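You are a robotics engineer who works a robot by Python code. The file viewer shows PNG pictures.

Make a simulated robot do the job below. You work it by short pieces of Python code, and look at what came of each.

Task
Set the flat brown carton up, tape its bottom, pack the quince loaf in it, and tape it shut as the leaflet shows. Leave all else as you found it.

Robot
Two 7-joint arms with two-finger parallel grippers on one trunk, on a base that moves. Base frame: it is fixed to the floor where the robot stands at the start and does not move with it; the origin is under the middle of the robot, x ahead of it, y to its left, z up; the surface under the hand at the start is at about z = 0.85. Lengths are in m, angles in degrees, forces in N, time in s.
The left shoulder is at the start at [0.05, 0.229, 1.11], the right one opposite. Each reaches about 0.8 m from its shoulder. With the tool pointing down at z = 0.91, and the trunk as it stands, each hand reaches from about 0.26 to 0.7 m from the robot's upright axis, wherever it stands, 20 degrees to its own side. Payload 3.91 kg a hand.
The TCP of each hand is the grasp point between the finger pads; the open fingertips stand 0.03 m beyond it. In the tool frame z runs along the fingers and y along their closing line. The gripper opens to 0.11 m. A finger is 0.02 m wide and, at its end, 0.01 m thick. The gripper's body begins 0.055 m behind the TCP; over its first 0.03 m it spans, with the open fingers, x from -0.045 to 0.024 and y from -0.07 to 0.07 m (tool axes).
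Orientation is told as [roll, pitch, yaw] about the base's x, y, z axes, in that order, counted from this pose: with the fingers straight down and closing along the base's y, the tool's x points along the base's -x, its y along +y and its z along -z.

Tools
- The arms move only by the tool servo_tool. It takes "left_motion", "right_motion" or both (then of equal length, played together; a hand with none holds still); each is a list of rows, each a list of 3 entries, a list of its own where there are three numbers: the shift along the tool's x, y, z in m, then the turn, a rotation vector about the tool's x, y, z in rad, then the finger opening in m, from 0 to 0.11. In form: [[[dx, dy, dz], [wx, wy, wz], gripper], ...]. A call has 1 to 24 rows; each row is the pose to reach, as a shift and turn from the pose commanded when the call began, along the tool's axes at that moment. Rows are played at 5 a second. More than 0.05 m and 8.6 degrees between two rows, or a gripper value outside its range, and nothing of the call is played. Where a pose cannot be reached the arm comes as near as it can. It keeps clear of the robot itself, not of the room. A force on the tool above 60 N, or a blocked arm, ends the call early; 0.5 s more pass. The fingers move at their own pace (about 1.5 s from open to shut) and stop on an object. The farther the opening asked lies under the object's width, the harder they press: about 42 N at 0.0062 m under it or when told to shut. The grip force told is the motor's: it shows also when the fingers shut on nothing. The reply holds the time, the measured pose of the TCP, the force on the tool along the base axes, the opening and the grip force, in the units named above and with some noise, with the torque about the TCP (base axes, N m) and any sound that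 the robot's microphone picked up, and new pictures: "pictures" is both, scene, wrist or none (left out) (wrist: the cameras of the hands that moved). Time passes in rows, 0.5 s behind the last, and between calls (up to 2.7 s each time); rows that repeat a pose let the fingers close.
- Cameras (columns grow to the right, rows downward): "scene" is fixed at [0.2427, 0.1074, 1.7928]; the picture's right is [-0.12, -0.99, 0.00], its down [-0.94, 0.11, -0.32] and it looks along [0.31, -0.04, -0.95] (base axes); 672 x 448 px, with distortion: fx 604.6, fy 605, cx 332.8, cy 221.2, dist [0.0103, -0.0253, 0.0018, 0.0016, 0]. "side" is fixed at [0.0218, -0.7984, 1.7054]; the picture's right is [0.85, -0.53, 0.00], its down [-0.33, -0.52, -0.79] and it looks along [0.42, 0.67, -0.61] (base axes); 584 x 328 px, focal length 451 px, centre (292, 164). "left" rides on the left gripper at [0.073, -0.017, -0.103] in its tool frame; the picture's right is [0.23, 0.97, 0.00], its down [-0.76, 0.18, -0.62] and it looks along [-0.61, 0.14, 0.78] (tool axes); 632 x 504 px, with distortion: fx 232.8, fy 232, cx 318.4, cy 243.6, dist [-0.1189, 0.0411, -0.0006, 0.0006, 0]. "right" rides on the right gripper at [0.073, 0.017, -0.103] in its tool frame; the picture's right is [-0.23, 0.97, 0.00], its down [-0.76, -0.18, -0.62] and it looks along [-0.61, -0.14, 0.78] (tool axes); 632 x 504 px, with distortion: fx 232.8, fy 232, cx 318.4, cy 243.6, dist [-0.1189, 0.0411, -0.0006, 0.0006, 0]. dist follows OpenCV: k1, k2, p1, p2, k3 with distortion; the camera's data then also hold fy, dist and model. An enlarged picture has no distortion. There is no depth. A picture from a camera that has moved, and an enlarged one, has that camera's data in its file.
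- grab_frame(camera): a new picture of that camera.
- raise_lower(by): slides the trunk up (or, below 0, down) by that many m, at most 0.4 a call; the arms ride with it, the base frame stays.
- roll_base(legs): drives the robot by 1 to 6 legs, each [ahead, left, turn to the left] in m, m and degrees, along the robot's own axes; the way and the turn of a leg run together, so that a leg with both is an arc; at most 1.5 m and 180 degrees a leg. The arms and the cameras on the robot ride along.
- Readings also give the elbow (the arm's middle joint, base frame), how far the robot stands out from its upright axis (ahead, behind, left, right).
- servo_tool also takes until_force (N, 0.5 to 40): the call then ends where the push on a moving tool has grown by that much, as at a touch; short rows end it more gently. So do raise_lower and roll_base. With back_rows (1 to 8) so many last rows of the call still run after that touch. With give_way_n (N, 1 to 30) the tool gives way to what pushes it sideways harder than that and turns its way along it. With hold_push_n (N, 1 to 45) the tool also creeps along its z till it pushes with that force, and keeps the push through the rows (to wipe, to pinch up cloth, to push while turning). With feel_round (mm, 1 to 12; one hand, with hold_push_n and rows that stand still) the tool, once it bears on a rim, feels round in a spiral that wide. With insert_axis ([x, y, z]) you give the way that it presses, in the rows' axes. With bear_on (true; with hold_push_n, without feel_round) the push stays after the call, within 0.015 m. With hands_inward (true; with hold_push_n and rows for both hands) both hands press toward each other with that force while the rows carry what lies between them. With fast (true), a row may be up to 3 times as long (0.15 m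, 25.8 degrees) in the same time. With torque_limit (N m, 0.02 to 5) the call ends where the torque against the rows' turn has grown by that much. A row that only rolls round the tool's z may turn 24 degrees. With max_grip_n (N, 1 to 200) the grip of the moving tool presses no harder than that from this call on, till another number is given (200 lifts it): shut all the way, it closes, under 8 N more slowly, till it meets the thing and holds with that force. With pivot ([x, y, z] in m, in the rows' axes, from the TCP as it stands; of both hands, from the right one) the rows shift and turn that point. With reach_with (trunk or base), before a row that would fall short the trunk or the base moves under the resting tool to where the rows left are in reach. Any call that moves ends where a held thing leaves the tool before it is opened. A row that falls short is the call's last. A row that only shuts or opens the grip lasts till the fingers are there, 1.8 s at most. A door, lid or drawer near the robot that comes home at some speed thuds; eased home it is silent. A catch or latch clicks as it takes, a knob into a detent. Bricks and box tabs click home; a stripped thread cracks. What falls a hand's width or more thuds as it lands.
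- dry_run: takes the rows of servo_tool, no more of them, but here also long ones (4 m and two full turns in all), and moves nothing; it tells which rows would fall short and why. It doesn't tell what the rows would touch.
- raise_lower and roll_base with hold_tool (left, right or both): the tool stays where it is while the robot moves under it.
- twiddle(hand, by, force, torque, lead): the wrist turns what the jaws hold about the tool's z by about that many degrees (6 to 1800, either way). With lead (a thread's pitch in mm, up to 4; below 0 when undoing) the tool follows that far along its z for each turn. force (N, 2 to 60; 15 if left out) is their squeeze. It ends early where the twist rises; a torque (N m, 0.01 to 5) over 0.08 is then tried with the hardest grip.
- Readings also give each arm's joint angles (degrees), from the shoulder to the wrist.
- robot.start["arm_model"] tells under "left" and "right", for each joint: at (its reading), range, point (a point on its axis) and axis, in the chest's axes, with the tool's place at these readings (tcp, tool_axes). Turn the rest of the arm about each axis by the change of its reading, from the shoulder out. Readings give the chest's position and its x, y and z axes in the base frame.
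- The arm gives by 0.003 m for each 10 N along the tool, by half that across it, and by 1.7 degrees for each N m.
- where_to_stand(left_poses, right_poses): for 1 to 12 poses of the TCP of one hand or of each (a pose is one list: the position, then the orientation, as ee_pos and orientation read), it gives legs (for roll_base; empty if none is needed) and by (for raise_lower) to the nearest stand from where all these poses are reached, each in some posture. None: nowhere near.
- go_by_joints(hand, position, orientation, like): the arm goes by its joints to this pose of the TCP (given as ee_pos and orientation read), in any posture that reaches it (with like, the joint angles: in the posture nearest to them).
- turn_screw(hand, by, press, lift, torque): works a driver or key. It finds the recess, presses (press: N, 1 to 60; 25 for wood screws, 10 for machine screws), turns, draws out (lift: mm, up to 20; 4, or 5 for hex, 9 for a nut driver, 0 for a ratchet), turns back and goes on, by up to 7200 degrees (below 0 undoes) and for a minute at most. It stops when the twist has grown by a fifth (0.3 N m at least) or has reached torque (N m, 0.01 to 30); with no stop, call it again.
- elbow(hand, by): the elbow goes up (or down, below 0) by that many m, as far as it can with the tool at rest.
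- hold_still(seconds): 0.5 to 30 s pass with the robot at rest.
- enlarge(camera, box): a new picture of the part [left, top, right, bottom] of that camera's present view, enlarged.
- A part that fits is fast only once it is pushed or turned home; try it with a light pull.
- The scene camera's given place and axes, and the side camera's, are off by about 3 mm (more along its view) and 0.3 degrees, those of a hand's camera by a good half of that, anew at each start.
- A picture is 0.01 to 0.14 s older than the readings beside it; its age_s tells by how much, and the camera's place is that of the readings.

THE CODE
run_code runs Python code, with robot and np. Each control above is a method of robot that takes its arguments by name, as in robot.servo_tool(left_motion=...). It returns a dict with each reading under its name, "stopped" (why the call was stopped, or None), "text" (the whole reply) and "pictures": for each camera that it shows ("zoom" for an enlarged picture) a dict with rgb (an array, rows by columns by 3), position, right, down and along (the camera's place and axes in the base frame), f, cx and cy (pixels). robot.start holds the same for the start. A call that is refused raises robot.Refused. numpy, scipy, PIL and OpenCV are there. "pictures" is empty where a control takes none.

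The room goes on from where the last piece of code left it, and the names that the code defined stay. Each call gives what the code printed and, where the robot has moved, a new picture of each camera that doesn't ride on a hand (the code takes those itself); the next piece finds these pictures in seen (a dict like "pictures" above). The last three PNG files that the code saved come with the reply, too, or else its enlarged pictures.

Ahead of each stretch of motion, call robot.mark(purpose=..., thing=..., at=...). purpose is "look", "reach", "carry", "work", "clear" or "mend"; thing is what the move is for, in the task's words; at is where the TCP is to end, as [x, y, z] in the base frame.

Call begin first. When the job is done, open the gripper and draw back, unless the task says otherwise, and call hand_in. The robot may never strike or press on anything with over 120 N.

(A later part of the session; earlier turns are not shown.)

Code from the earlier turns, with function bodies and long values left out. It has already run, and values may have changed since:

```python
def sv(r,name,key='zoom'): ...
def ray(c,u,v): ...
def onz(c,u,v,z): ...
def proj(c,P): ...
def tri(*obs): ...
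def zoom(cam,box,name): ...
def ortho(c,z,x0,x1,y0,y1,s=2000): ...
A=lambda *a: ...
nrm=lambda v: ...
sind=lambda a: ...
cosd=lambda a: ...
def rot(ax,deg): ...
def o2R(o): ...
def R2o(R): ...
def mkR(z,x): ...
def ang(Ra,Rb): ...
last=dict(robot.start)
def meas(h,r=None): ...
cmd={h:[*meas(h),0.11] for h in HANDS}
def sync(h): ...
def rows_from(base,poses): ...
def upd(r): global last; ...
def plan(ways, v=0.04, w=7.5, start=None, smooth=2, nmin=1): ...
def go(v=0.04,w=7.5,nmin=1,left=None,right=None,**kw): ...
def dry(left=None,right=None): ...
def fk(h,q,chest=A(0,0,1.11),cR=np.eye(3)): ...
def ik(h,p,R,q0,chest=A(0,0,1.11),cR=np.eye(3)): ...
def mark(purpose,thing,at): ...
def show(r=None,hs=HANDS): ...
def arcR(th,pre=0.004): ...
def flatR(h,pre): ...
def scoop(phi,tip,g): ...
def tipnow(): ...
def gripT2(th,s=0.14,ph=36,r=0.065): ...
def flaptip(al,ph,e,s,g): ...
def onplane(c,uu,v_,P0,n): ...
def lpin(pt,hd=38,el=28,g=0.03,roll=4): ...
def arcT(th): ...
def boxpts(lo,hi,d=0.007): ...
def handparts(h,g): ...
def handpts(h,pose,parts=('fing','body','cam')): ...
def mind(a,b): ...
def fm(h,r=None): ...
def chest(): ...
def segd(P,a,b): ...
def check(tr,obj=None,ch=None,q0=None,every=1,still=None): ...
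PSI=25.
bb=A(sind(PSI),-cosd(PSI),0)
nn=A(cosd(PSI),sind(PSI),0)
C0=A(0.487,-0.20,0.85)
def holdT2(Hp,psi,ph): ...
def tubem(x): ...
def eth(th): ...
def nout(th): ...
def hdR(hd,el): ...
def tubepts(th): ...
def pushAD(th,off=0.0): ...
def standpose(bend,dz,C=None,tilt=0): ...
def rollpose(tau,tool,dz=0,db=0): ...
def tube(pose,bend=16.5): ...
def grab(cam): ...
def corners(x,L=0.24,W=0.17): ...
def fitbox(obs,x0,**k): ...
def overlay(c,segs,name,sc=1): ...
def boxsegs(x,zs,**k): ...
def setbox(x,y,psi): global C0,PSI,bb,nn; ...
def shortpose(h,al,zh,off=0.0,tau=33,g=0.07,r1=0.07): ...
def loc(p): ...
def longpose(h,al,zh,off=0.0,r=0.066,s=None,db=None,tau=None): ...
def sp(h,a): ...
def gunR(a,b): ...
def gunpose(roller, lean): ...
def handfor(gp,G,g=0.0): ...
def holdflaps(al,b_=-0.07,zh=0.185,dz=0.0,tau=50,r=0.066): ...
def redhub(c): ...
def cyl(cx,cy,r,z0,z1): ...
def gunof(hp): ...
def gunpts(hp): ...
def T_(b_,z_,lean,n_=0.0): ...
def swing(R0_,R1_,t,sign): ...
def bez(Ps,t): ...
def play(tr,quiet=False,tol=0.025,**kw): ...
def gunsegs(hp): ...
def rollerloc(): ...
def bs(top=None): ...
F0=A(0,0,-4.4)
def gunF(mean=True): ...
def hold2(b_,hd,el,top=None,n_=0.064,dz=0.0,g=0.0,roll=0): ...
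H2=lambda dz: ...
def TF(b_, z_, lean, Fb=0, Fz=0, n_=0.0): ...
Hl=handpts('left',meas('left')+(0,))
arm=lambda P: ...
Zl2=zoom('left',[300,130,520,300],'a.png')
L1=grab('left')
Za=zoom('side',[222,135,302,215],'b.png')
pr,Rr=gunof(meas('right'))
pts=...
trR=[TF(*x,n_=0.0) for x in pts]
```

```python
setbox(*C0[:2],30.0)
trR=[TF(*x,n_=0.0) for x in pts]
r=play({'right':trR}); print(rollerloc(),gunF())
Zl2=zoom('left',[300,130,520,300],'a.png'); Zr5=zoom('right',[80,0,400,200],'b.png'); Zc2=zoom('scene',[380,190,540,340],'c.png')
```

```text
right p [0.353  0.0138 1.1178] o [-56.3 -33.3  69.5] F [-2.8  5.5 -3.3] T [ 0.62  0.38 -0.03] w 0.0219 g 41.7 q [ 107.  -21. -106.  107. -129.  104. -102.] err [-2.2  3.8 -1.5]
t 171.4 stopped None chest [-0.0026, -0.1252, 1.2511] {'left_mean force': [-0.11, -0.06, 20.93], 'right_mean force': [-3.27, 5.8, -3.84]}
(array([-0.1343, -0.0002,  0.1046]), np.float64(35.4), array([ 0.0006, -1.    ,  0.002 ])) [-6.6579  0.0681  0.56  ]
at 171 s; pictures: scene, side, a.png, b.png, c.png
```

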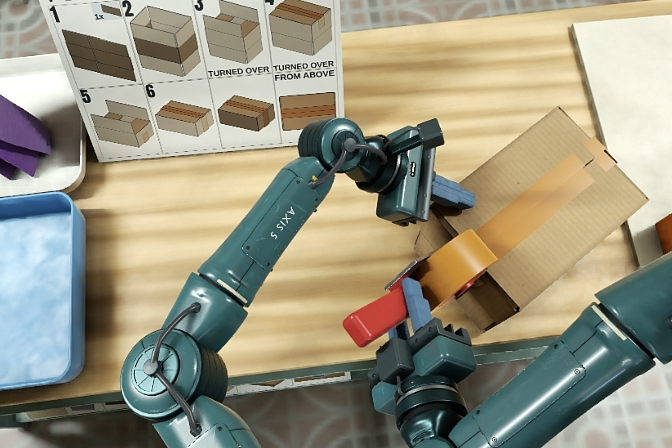

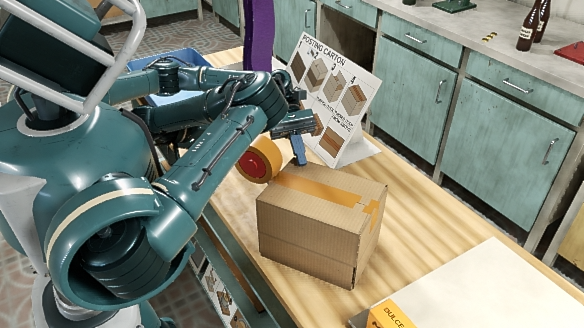

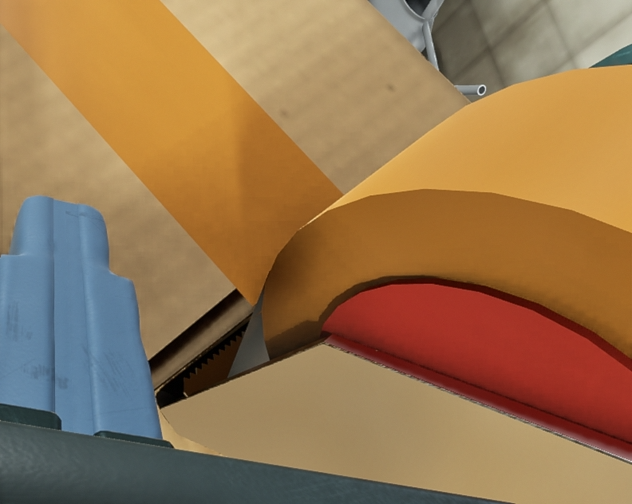

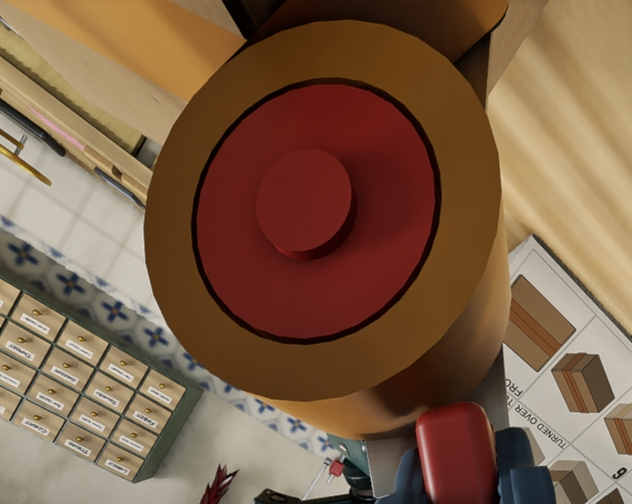

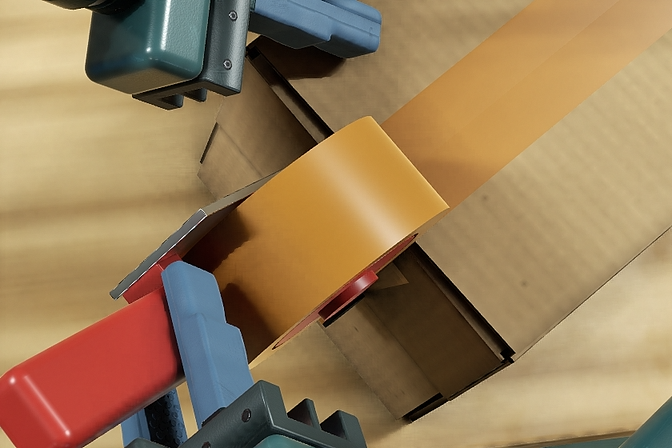

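```python
def contact_h():
    p,R=meas('right'); pr,Rr=gunof((p,R)); com=Rr@A(0.066,0.027,-0.008)
    T=np.array(last['right_ft_torque'])-np.cross(com,F0); F=gunF(); d=loc(pr)-loc(p)
    return 'torque about n %.2f, if at roller %.2f'%(T@nn,np.cross(A(d[0],0,d[2]),F)[1])
print(contact_h())
pts=[(-.135,.107,36.5,-4,0),(-.135,.112,37,-4,0),(-.135,.113,37,-6,0),(-.135,.113,37,-8,0),(-.135,.113,37,-8,0),(-.135,.113,37,-8,0)]
r=play({'right':[TF(*x) for x in pts]}); print(rollerloc(),gunF(),contact_h())
Zl2=zoom('left',[300,130,520,300],'a.png'); Zr5=zoom('right',[80,0,400,200],'b.png'); Zc2=zoom('scene',[380,190,540,340],'c.png')
```

```text
torque about n 0.46, if at roller 1.02
right p [0.3538 0.0128 1.1271] o [-56.7 -33.1  69.8] F [-2.3  3.2 -5.5] T [ 0.84  0.52 -0.02] w 0.0219 g 42.2 q [ 109.  -21. -104.  107. -128.  105. -103.] err [-1.6  3.2 -1.9]
t 172.7 stopped None chest [-0.0024, -0.1256, 1.2511] {'left_mean force': [0.38, -0.36, 21.4], 'right_mean force': [-1.7, 3.6, -4.84]}
(array([-0.1319,  0.0003,  0.1147]), np.float64(35.8), array([ 0.002, -1.   ,  0.001])) [-3.9677  0.3278 -0.44  ] torque about n 0.72, if at roller 0.69
at 173 s; pictures: scene, side, a.png, b.png, c.png
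```

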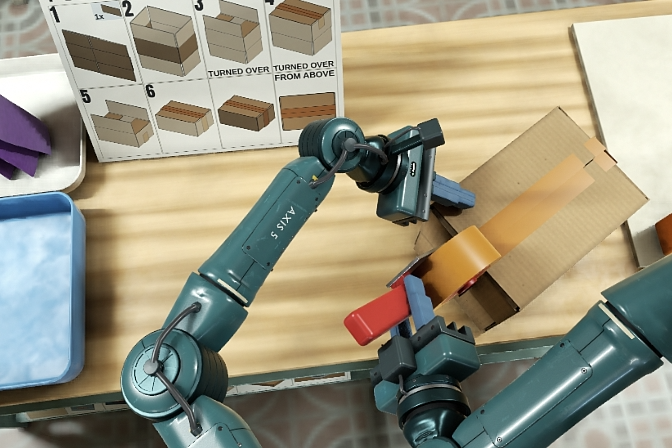

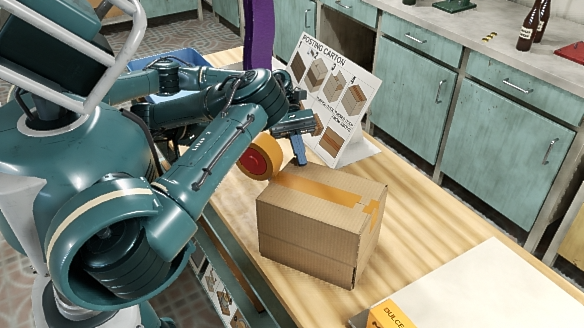

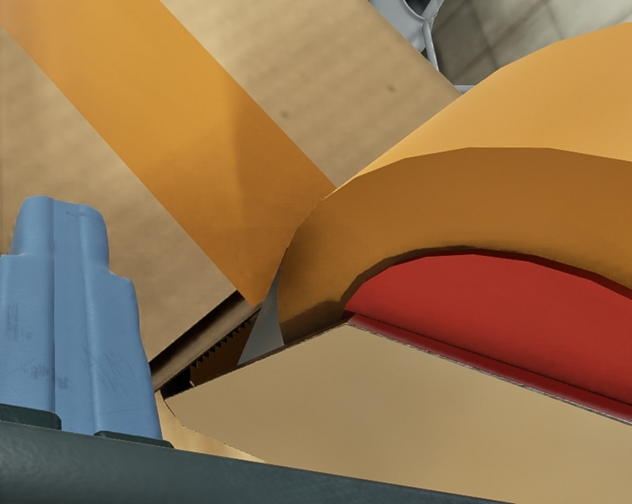

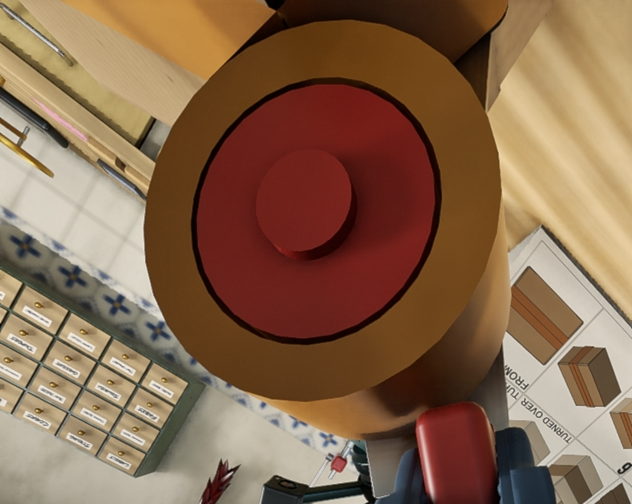

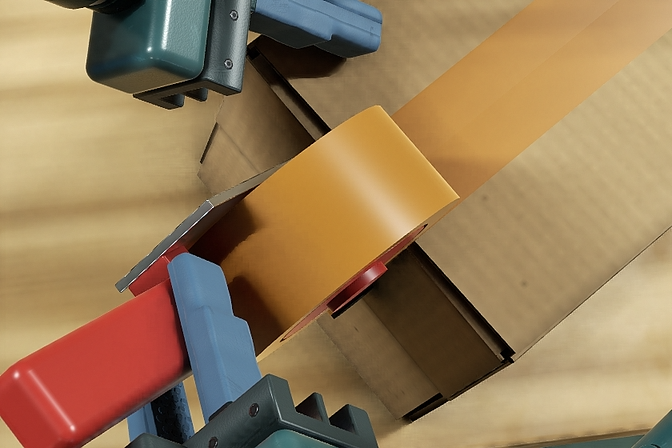

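```python
base=cmd['right'][0].copy(); Rb=cmd['right'][1]
for d in (0.005,0.010):
    r=play({'right':[(base+bb*(d-0.0025),Rb,0.0)]+[(base+bb*d,Rb,0.0)]*3},quiet=True); print(rollerloc(),gunF(),contact_h(),r.get('heard'),r['right_width'],r['left_mean force'])
    if r.get('heard'): break
Zl2=zoom('left',[300,130,520,300],'a.png'); Zr5=zoom('right',[80,0,400,200],'b.png'); Zc2=zoom('scene',[380,190,540,340],'c.png')
```

```text
(array([-0.1293, -0.0006,  0.1144]), np.float64(35.1), array([ 0.0025, -1.    ,  0.0012])) [-8.0147 -0.4419  0.91  ] torque about n 1.02, if at roller 1.21 None 0.0219 [0.26, -0.74, 20.98]
(array([-0.1236, -0.0005,  0.1155]), np.float64(35.3), array([ 0.005 , -1.    ,  0.0029])) [-7.4305 -1.0101  1.5   ] torque about n 0.91, if at roller 1.05 None 0.0219 [-0.09, -0.49, 20.84]
at 175 s; pictures: scene, side, a.png, b.png, c.png
```

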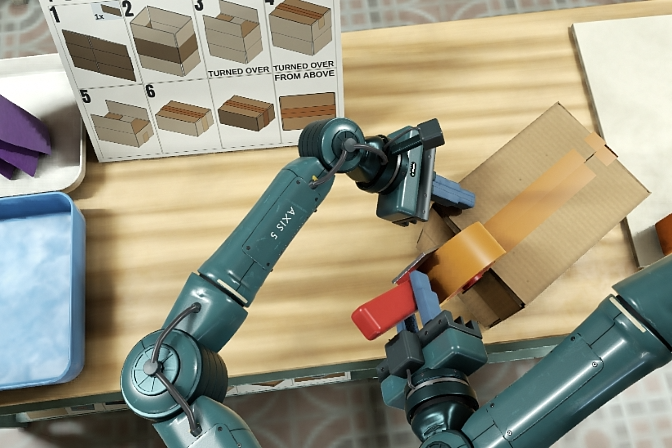

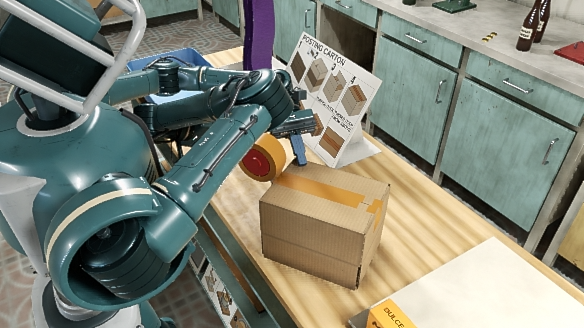

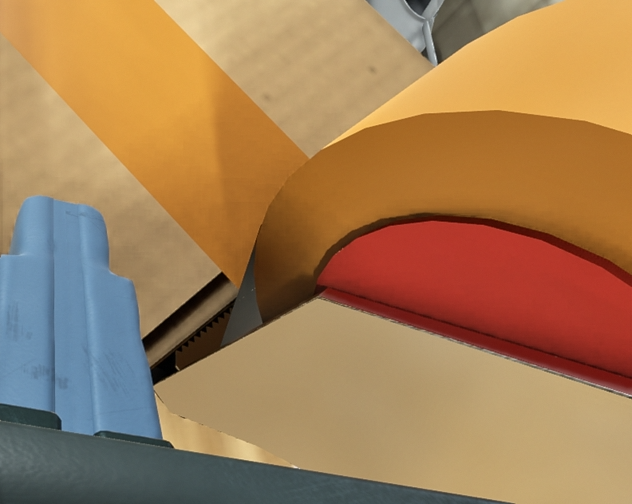

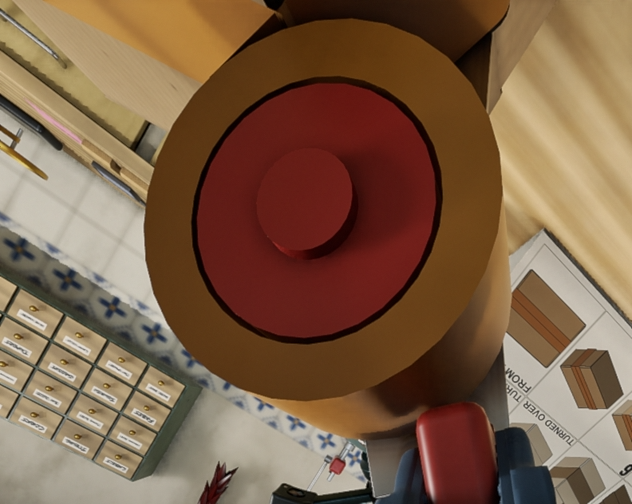

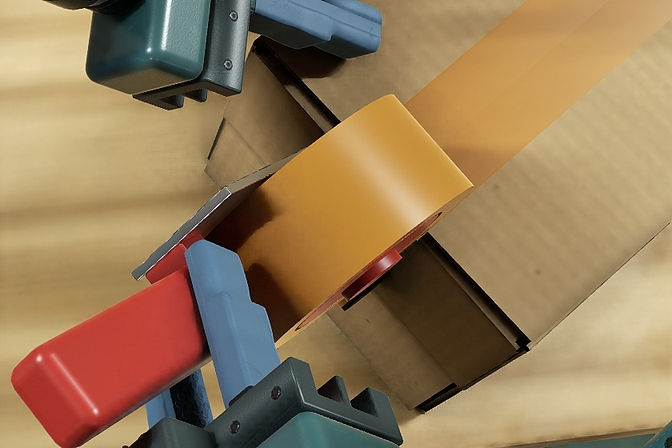

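```python
setbox(*(C0+bb*0.006+nn*0.002)[:2],31.5)
pts=[(-.128,.114,36),(-.134,.114,35),(-.141,.114,33),(-.148,.115,31),(-.153,.116,30),(-.153,.116,30),(-.153,.116,30)]
r=play({'right':[TF(*x) for x in pts]}); print(rollerloc(),gunF(),contact_h())
Zl2=zoom('left',[330,160,480,290],'a.png'); Za=zoom('side',[222,135,302,215],'b.png'); Zc2=zoom('scene',[420,230,520,320],'c.png')
```

```text
right p [0.3504 0.0119 1.1396] o [-51.1 -36.4  67.9] F [ 0.5  0.5 -4. ] T [ 0.21  0.18 -0.03] w 0.0219 g 42.4 q [ 109.  -17. -101.  110. -128.  102. -102.] err [-0.3  3.3 -1.3]
t 176.0 stopped None chest [-0.0014, -0.125, 1.2511] {'left_mean force': [0.14, -0.49, 20.66], 'right_mean force': [-0.4, 0.17, -3.67]}
(array([-0.1556,  0.0004,  0.1168]), np.float64(30.1), array([-0.0013, -1.    ,  0.0052])) [-0.3539 -0.2522  0.73  ] torque about n 0.02, if at roller -0.01
at 176 s; pictures: scene, side, a.png, b.png, c.png
```

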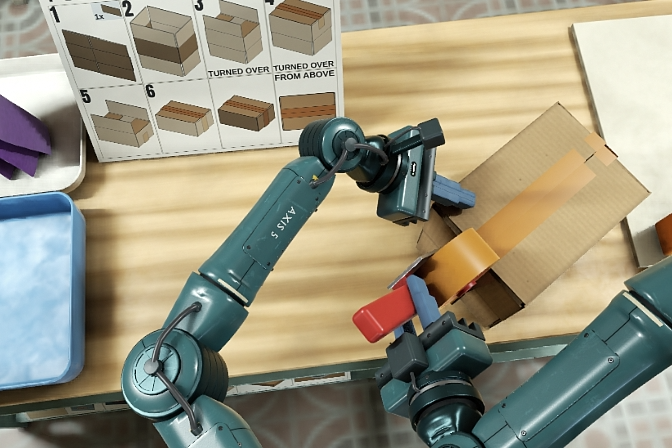

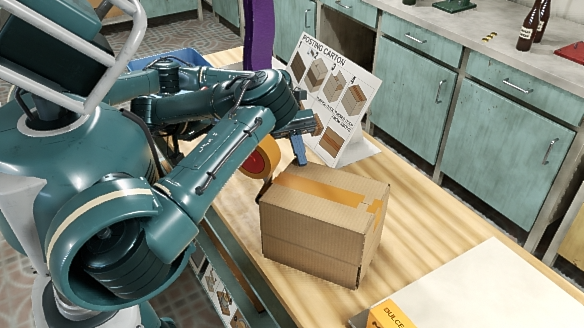

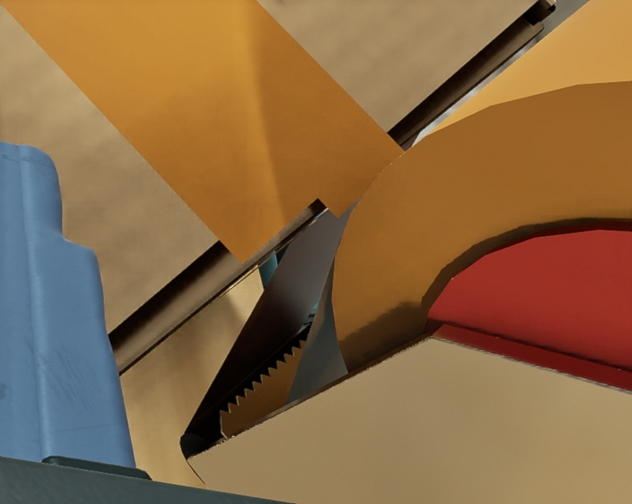

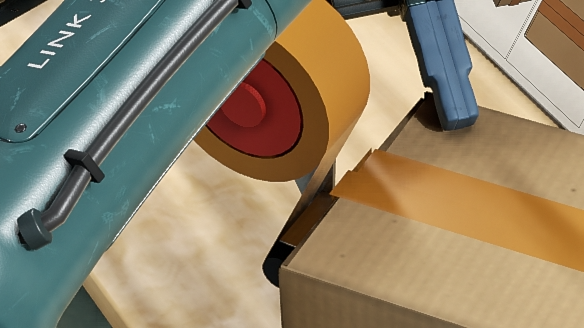

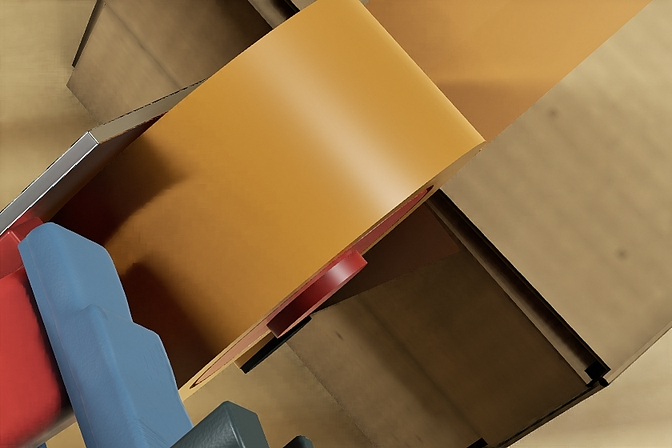

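```python
pts=[(-.15,.13,33),(-.146,.15,37),(-.142,.17,40),(-.137,.186,41),(-.131,.189,41,-3,2),(-.131,.189,41,-6.5,3),(-.1325,.185,41,-7.5,1),(-.133,.180,41,-8,0),(-.133,.174,41,-8,0),(-.133,.168,41,-8,0),(-.133,.162,41,-8,0),(-.133,.156,41,-8,0),(-.133,.156,41,-8,0),(-.133,.156,41,-8,0)]
trR=[TF(*x) for x in pts]
cl=[(round(mind(Hl,o),3),round(arm(o),3)) for o in [np.vstack([gunpts(x),handpts('right',x)]) for x in trR[:12]]]; print(np.array(cl).T); dry(right=trR)
assert np.min(cl)>0.004
r=play({'right':trR}); print(rollerloc(),gunF(),contact_h())
Zl2=zoom('left',[330,160,480,290],'a.png'); Za=zoom('side',[222,135,302,215],'b.png'); Zc2=zoom('scene',[420,230,520,320],'c.png')
```

```text
[[0.031 0.028 0.024 0.023 0.023 0.023 0.023 0.023 0.023 0.023 0.023 0.023]
 [0.037 0.024 0.016 0.02  0.029 0.033 0.033 0.033 0.031 0.03  0.029 0.029]]
every row is in reach
right p [0.3491 0.0132 1.1642] o [-59.9 -30.6  73. ] F [-2.9  3.7 -4.4] T [ 0.84  0.54 -0.02] w 0.0219 g 41.9 q [ 120.  -21. -103.  108. -120.  101. -105.] err [-0.7  3.1  0.6]
t 178.9 stopped None chest [-0.0025, -0.1251, 1.2506] {'left_mean force': [-0.42, -0.05, 20.87], 'right_mean force': [-2.15, 4.04, -3.85], 'heard': 'rip'}
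(array([-0.1306,  0.0007,  0.1594]), np.float64(39.5), array([ 0.002 , -1.    ,  0.0033])) [-4.568   0.2777  0.55  ] torque about n 0.72, if at roller 0.64
at 179 s; pictures: scene, side, a.png, b.png, c.png
```

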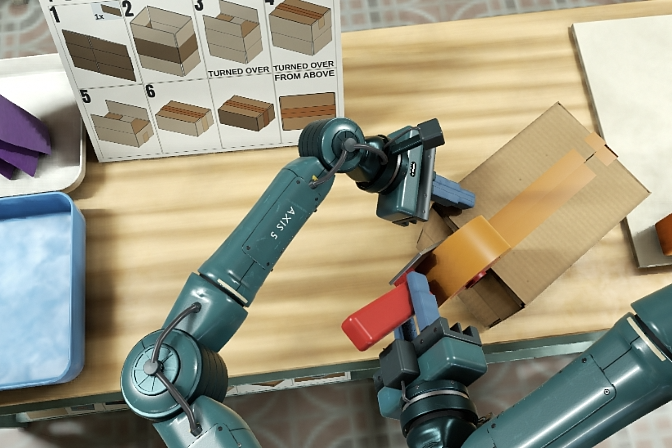

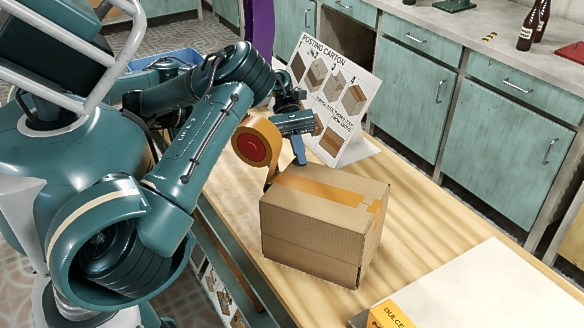

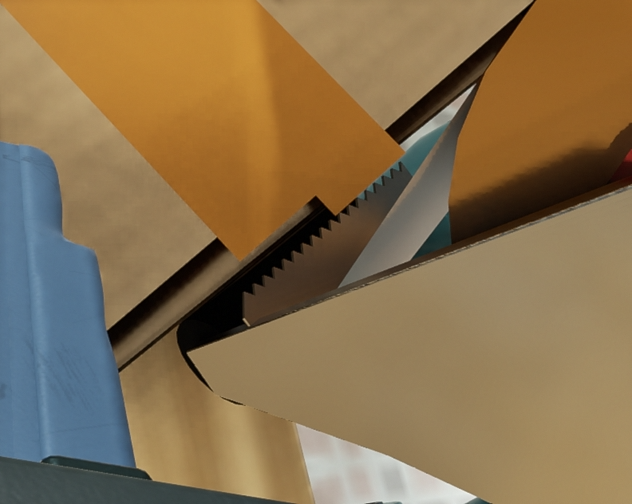

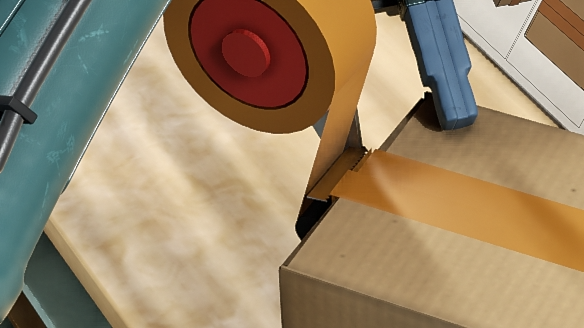

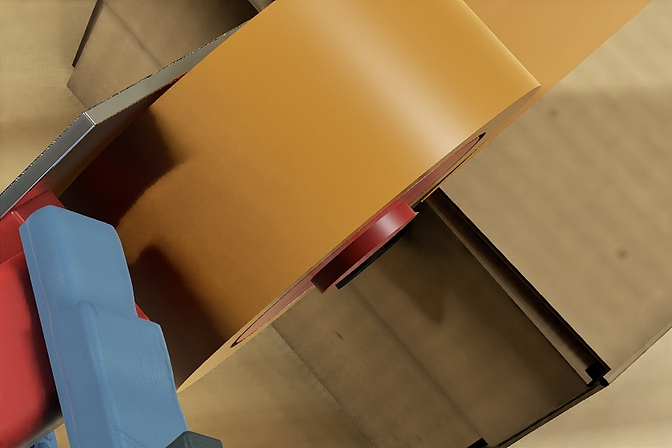

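```python
pts=[(-.1315,z,41,-8,0) for z in (.151,.145,.139,.133,.128,.123,.123,.123)]
r=play({'right':[TF(*x) for x in pts]}); print(rollerloc(),gunF(),contact_h())
Zl2=zoom('left',[330,160,480,290],'a.png'); Za=zoom('side',[222,135,302,215],'b.png'); Zc2=zoom('scene',[420,230,520,320],'c.png')
```

```text
right p [0.3483 0.0116 1.1311] o [-59.7 -30.7  72.8] F [-3.   5.  -3.4] T [0.88 0.55 0.  ] w 0.0219 g 41.8 q [ 115.  -23. -107.  108. -124.  102. -102.] err [-2.3  2.7  0.5]
t 180.6 stopped None chest [-0.0019, -0.1256, 1.2519] {'left_mean force': [-0.38, 0.03, 21.14], 'right_mean force': [-2.66, 5.17, -3.38], 'heard': 'rip'}
(array([-0.1302, -0.0011,  0.1259]), np.float64(39.3), array([ 0.0003, -1.    ,  0.004 ])) [-5.798   0.4333  1.02  ] torque about n 0.76, if at roller 0.77
at 181 s; pictures: scene, side, a.png, b.png, c.png
```

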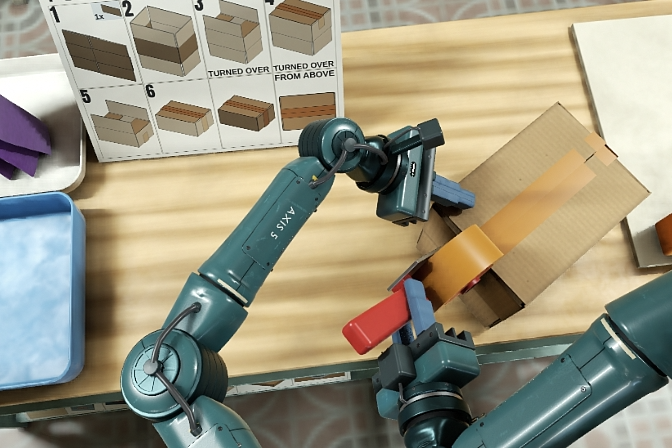

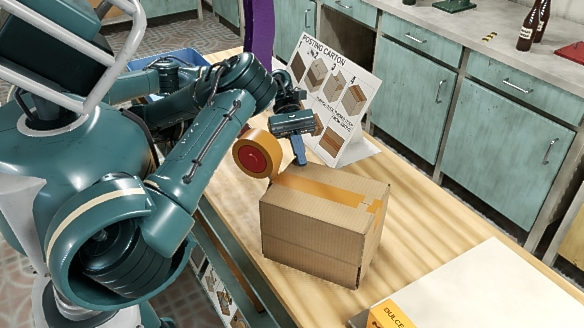

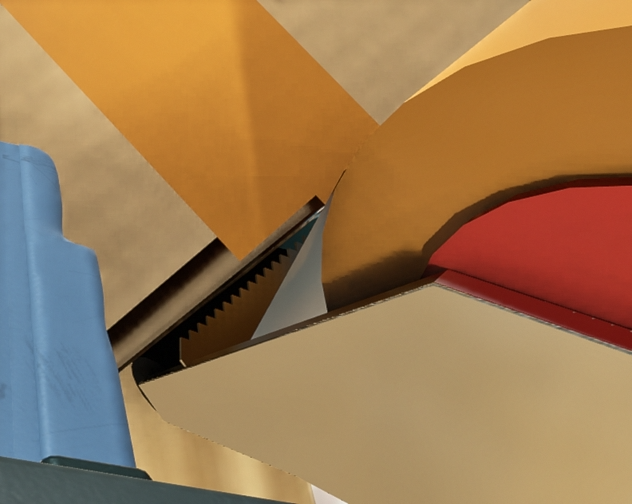

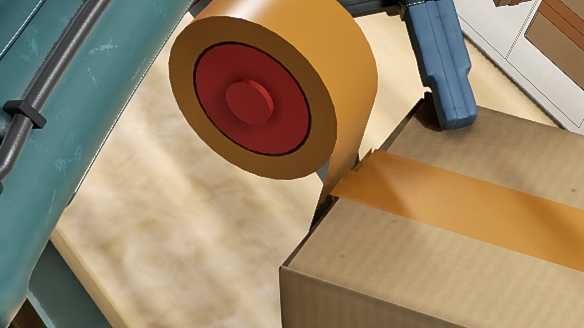

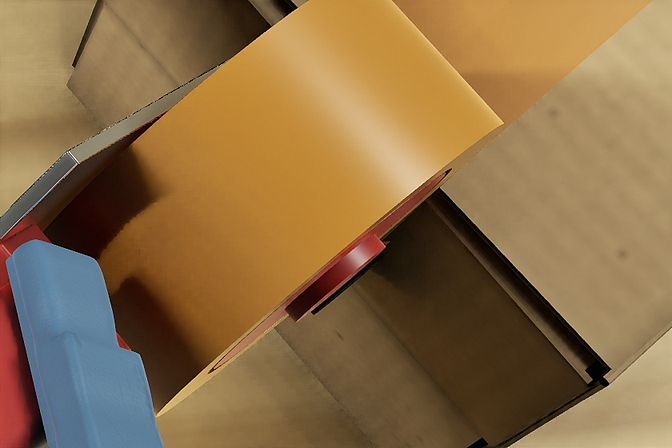

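```python
pts=[(-.1315,.124,37,-7,0),(-.132,.125,33,-7,0),(-.1335,.126,30,-6.5,0),(-.135,.127,27,-6,0),(-.1358,.1275,25.5,-6,0),(-.1358,.1275,25.5,-6,0),(-.1358,.1275,25.5,-6,0)]
r=play({'right':[TF(*x) for x in pts]}); print(rollerloc(),gunF(),contact_h())
Zl2=zoom('left',[330,160,480,290],'a.png'); Za=zoom('side',[222,135,302,215],'b.png'); Zc2=zoom('scene',[420,230,520,320],'c.png')
```

```text
right p [ 0.3695 -0.0212  1.1634] o [-44.9 -40.1  64.1] F [-4.2  7.5 -1.5] T [ 0.93  0.64 -0.14] w 0.0219 g 41.7 q [ 114.   -7. -100.  117. -125.   95. -100.] err [-2.   4.1  1.4]
t 182.1 stopped None chest [-0.0021, -0.1254, 1.2523] {'left_mean force': [-0.01, -0.49, 20.57], 'right_mean force': [-4.26, 7.18, -1.7], 'heard': 'snap'}
(array([-0.1363,  0.0004,  0.1313]), np.float64(24.0), array([-0.0003, -1.    ,  0.0003])) [-8.3478  0.1193  2.7   ] torque about n 0.90, if at roller 1.31
at 182 s; pictures: scene, side, a.png, b.png, c.png
```

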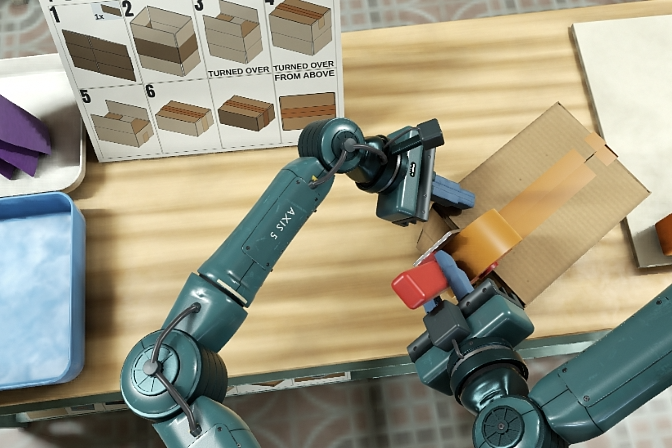

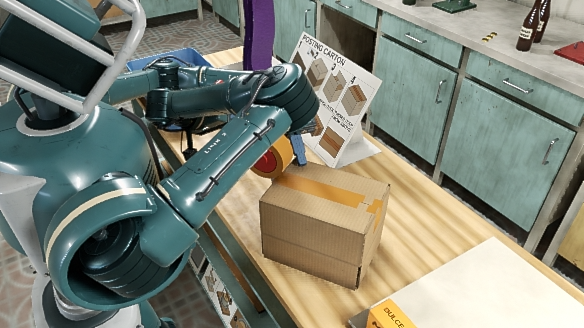

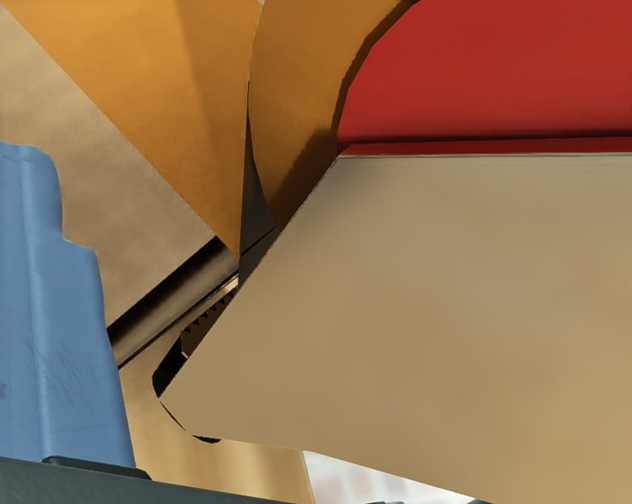

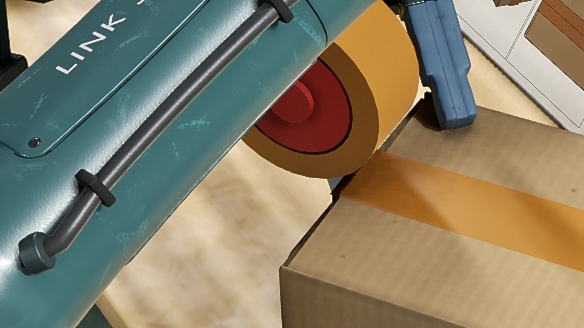

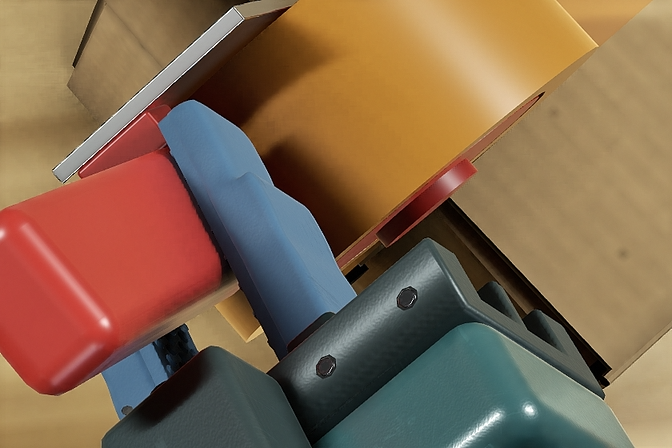

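```python
mark('clear','tape gun',T_(-.15,.22,10)[0])
pts=[(-.14,.131,25),(-.15,.133,25),(-.158,.145,22),(-.16,.165,18)]
r=play({'right':[TF(*x) for x in pts]}); print(rollerloc(),gunF())
Zl2=zoom('left',[330,130,520,290],'a.png'); Za=zoom('side',[212,125,302,215],'b.png'); Zc2=zoom('scene',[420,230,520,320],'c.png')
```

```text
right p [ 0.367  -0.0176  1.2063] o [-37.9 -43.2  59.3] F [ 0.4 -0.1 -4.1] T [0.21 0.17 0.01] w 0.022 g 42.2 q [ 116.   -4.  -93.  116. -120.   94. -102.] err [0.  0.3 0.1]
t 183.4 stopped None chest [-0.0015, -0.1261, 1.2523] {}
(array([-0.1604,  0.0001,  0.1669]), np.float64(17.9), array([-0.0028, -1.    , -0.0003])) [0.2943 0.2888 0.3   ]
at 183 s; pictures: scene, side, a.png, b.png, c.png
```

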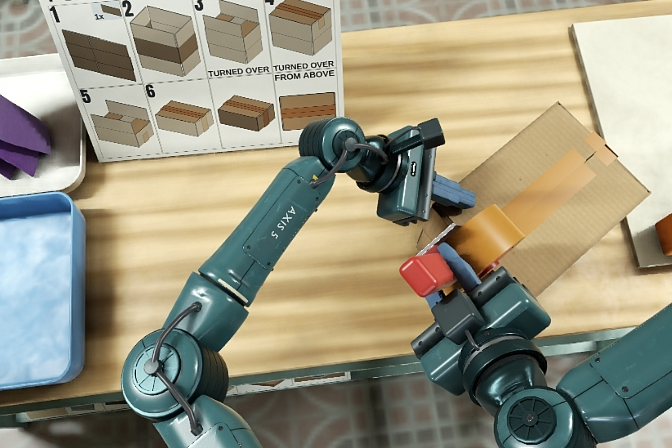

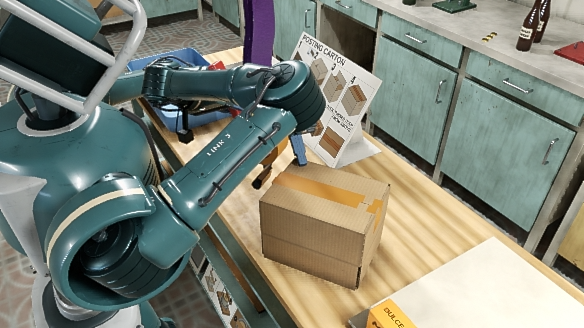

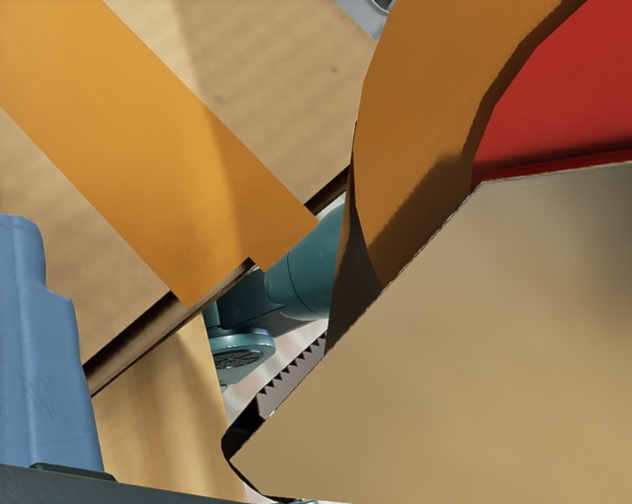

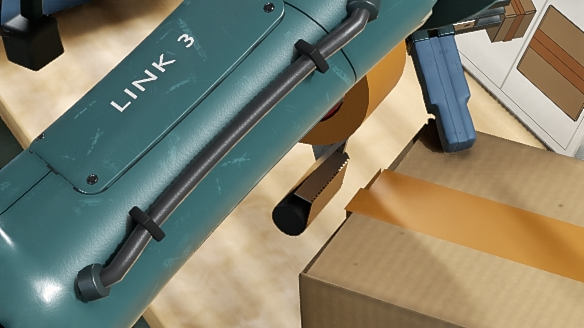

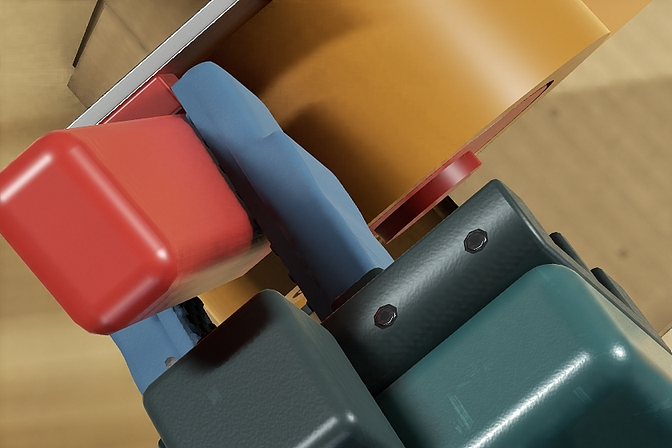

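```python
W=[TF(-.158,.205,14),TF(-.13,.232,10),TF(0,.24,2),TF(.13,.232,-6),TF(.162,.20,-8),TF(.16,.155,-8)]
tr=plan({'right':W},v=0.03); print(min(mind(Hl,np.vstack([gunpts(x),handpts('right',x)])) for x in tr['right'])); dry(right=W)
mark('mend','tape on the carton bottom',W[-1][0])
r=play(tr,pictures='wrist'); print(rollerloc(),gunF())
L1=grab('left'); Zc2=zoom('scene',[400,90,672,340],'c.png'); Zc3=zoom('scene',[410,220,540,335],'b.png'); overlay(L1,gunsegs(meas('right'))+bs(),'a.png',2)
```

```text
0.022836226931213816
every row is in reach
right p [ 0.5786 -0.3673  1.2018] o [ -1.  -49.8  31.8] F [ 0.1  0.8 -4.4] T [0.08 0.05 0.03] w 0.0219 g 42.1 q [  92.   61.  -79.  100.  -96.   53. -169.] err [-2.  -0.8 -0.9]
t 187.2 stopped None chest [-0.0005, -0.126, 1.2524] {}
(array([ 0.1596, -0.0022,  0.156 ]), np.float64(-8.0), array([-0.0068, -1.    ,  0.0017])) [-0.6299  0.5033  0.    ]
at 187 s; pictures: scene, side, c.png, b.png, a.png
```

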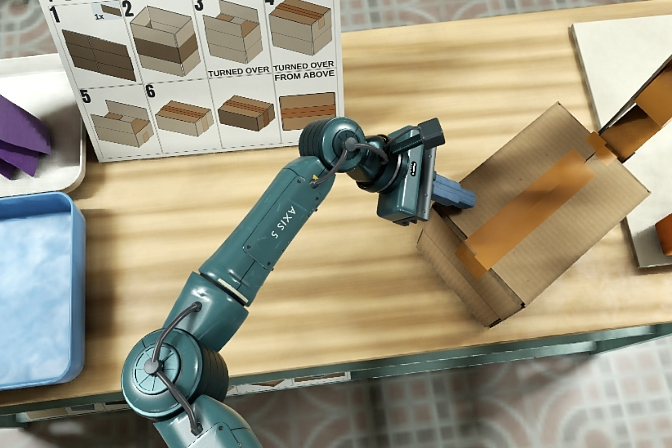

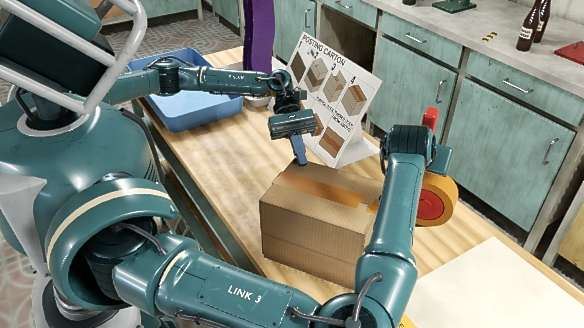

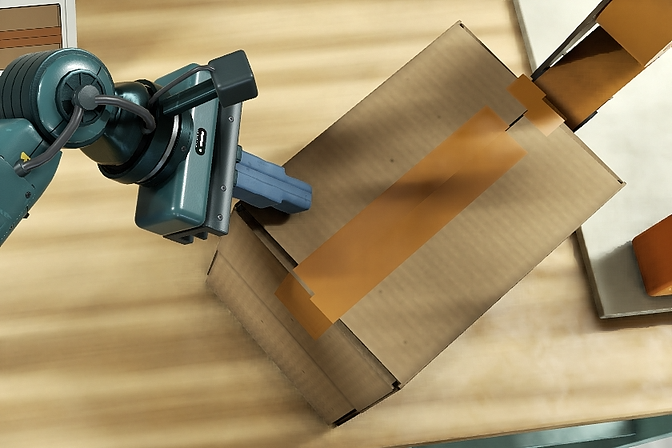

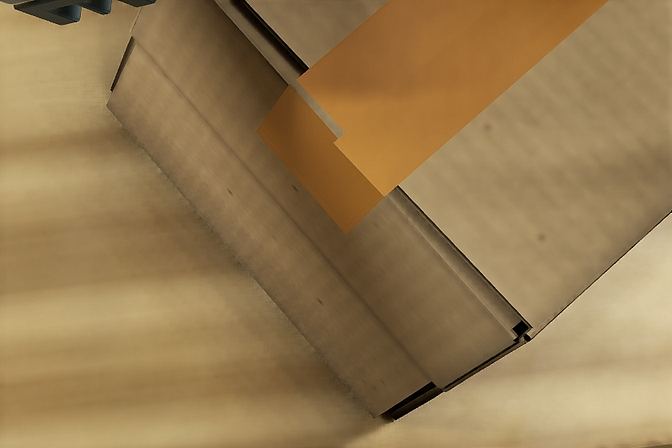

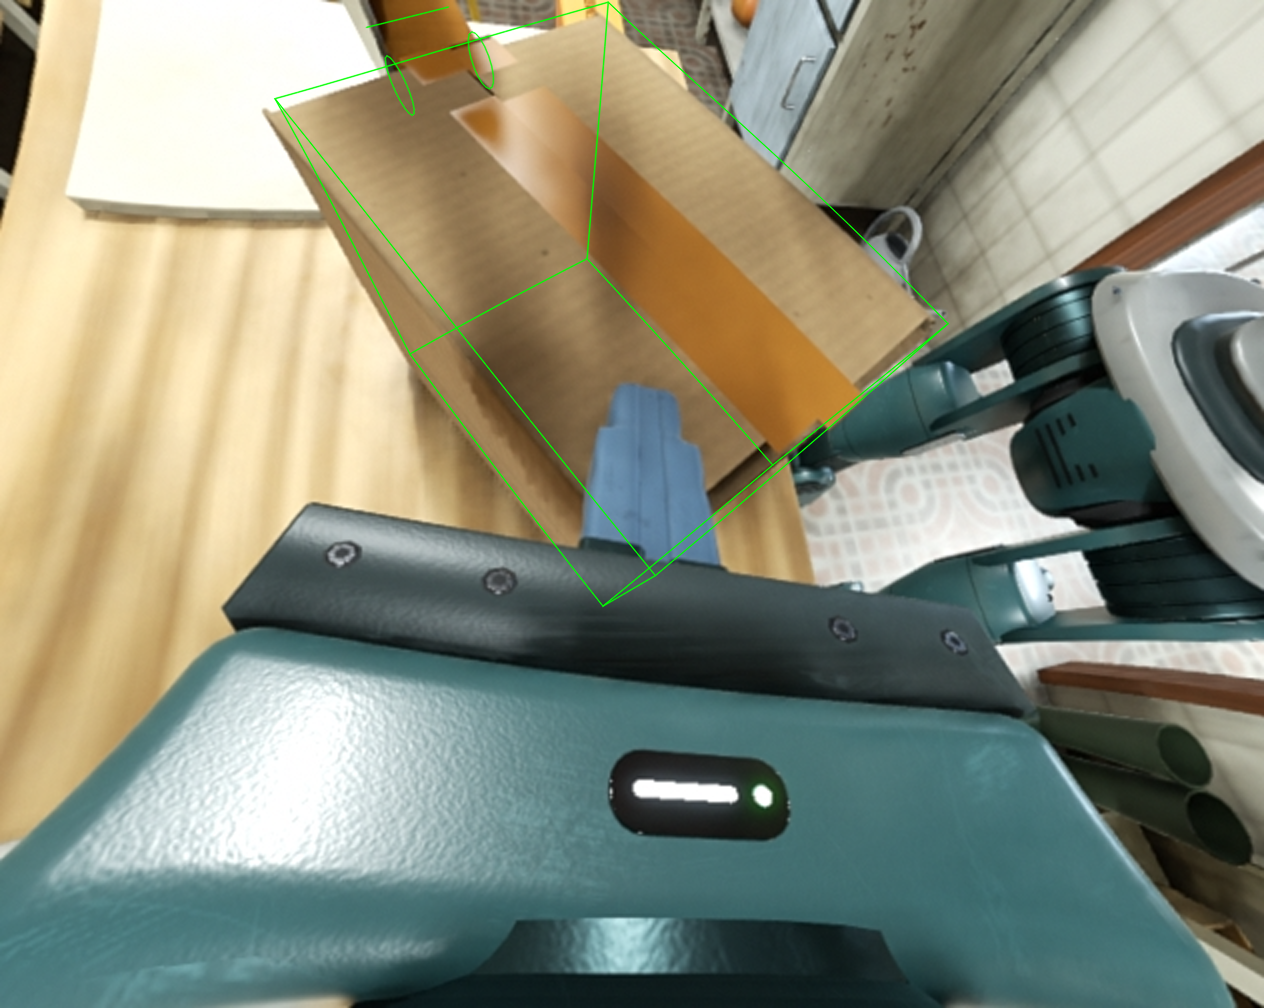

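```python
obs=[(Zc2,'C',.185,(460,20)),(Zc2,'B',.185,(626,183)),(Zc3,'A',.185,(527,340)),(Zc2,'D',.185,(234,206)),(L1,'C',.185,(131.5,55)),(L1,'B',.185,(299,8)),(L1,'A',.185,(468,161))]
XB=fitbox(obs,[*C0[:2],PSI,88],L=.243,W=.175)
print('seam',[loc(onz(Zc2,*uv,.85+.188)) for uv in ((523,113),(506,130),(311,296))],[loc(onz(L1,*uv,.85+.188)) for uv in ((235,35),(248,47),(411,211))])
print('leg end',loc(onplane(Zc3,347,233,C0-bb*0.121,bb)),loc(onplane(Zc3,257,131,C0-bb*0.121,bb)),'lower hinge',loc(onplane(Zc3,433,383,C0-bb*0.121,bb)),loc(onplane(Zc3,385,196,C0-bb*0.121,bb)))
```

```text
[ 0.4905 -0.2024 32.9828 87.9917] res mm [-1.1  1.3 -1.8  1.8 -2.4  2.1 -1.2  1.  -0.7 -2.6 -1.4 -4.4 -0.3 -0.9]
seam [array([0.1059, 0.0065, 0.188 ]), array([0.0855, 0.0047, 0.188 ]), array([-0.1189,  0.0004,  0.188 ])] [array([0.1048, 0.0076, 0.188 ]), array([0.0853, 0.0065, 0.188 ]), array([-0.1202,  0.0022,  0.188 ])]
leg end [-0.121  -0.0243  0.1361] [-0.121   0.0227  0.1365] lower hinge [-0.121  -0.0828  0.0965] [-0.121  -0.0244  0.1906]
at 187 s; pictures: none, as the robot has not moved
```

```python
print(loc(A(0.4905,-0.2024,.85)))
setbox(*(C0+nn*0.0038+bb*0.001)[:2],32.7)
mark('work','tape on the carton bottom',T_(-.135,.125,40)[0])
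pts=[(.152,.153,-6),(.145,.152,-5),(.140,.152,-5),(.136,.152,-5),(.135,.152,-5,1.5,0),(.135,.152,-5,3.2,0),(.135,.152,-5,4.8,0),(.135,.152,-5,4.8,0),(.135,.152,-5,4.8,0)]
r=play({'right':[TF(*x) for x in pts]}); print(rollerloc(),gunF(),contact_h())
```

```text
[0.0034 0.0028 0.    ]
right p [ 0.5652 -0.3306  1.2005] o [ -8.7 -49.7  38.9] F [ 2.3 -3.9 -3.7] T [-0.72 -0.35 -0.12] w 0.0219 g 41.6 q [  96.   58.  -84.  107. -105.   53. -160.] err [ 0.7 -3.5 -0.9]
t 189.0 stopped None chest [-0.0004, -0.1264, 1.252] {'left_mean force': [-0.36, 0.65, 21.33], 'right_mean force': [2.32, -4.07, -3.93], 'heard': 'rip'}
(array([ 0.1372, -0.0008,  0.1528]), np.float64(-3.0), array([-0.0064, -1.    , -0.0021])) [ 4.6783 -0.2465  0.47  ] torque about n -0.90, if at roller -0.92
at 189 s; pictures: scene, side
```

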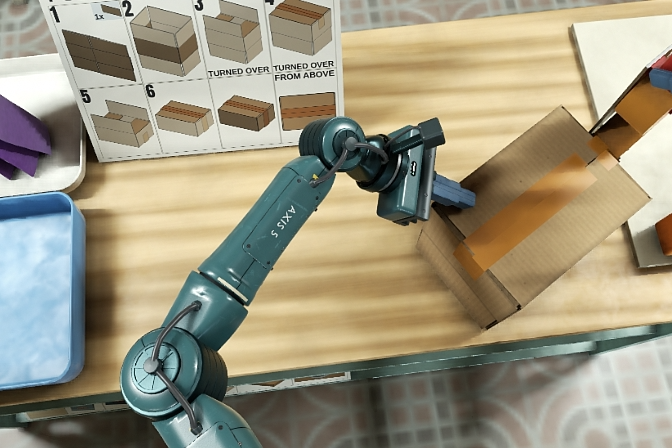

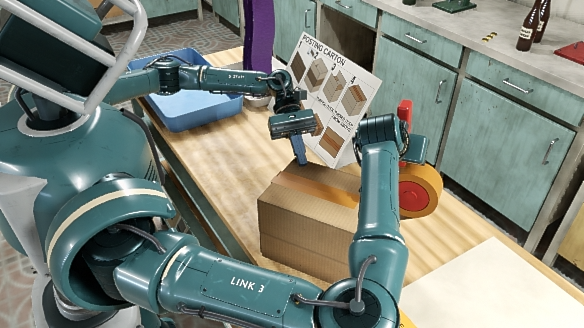

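```python
L1=grab('left'); Zc2=zoom('scene',[400,90,672,340],'c.png'); overlay(Zc2,gunsegs(meas('right'))+bs(),'b.png'); Zl2=zoom('left',[120,0,330,120],'a.png')
```

```text
at 189 s; pictures: c.png, b.png, a.png
```

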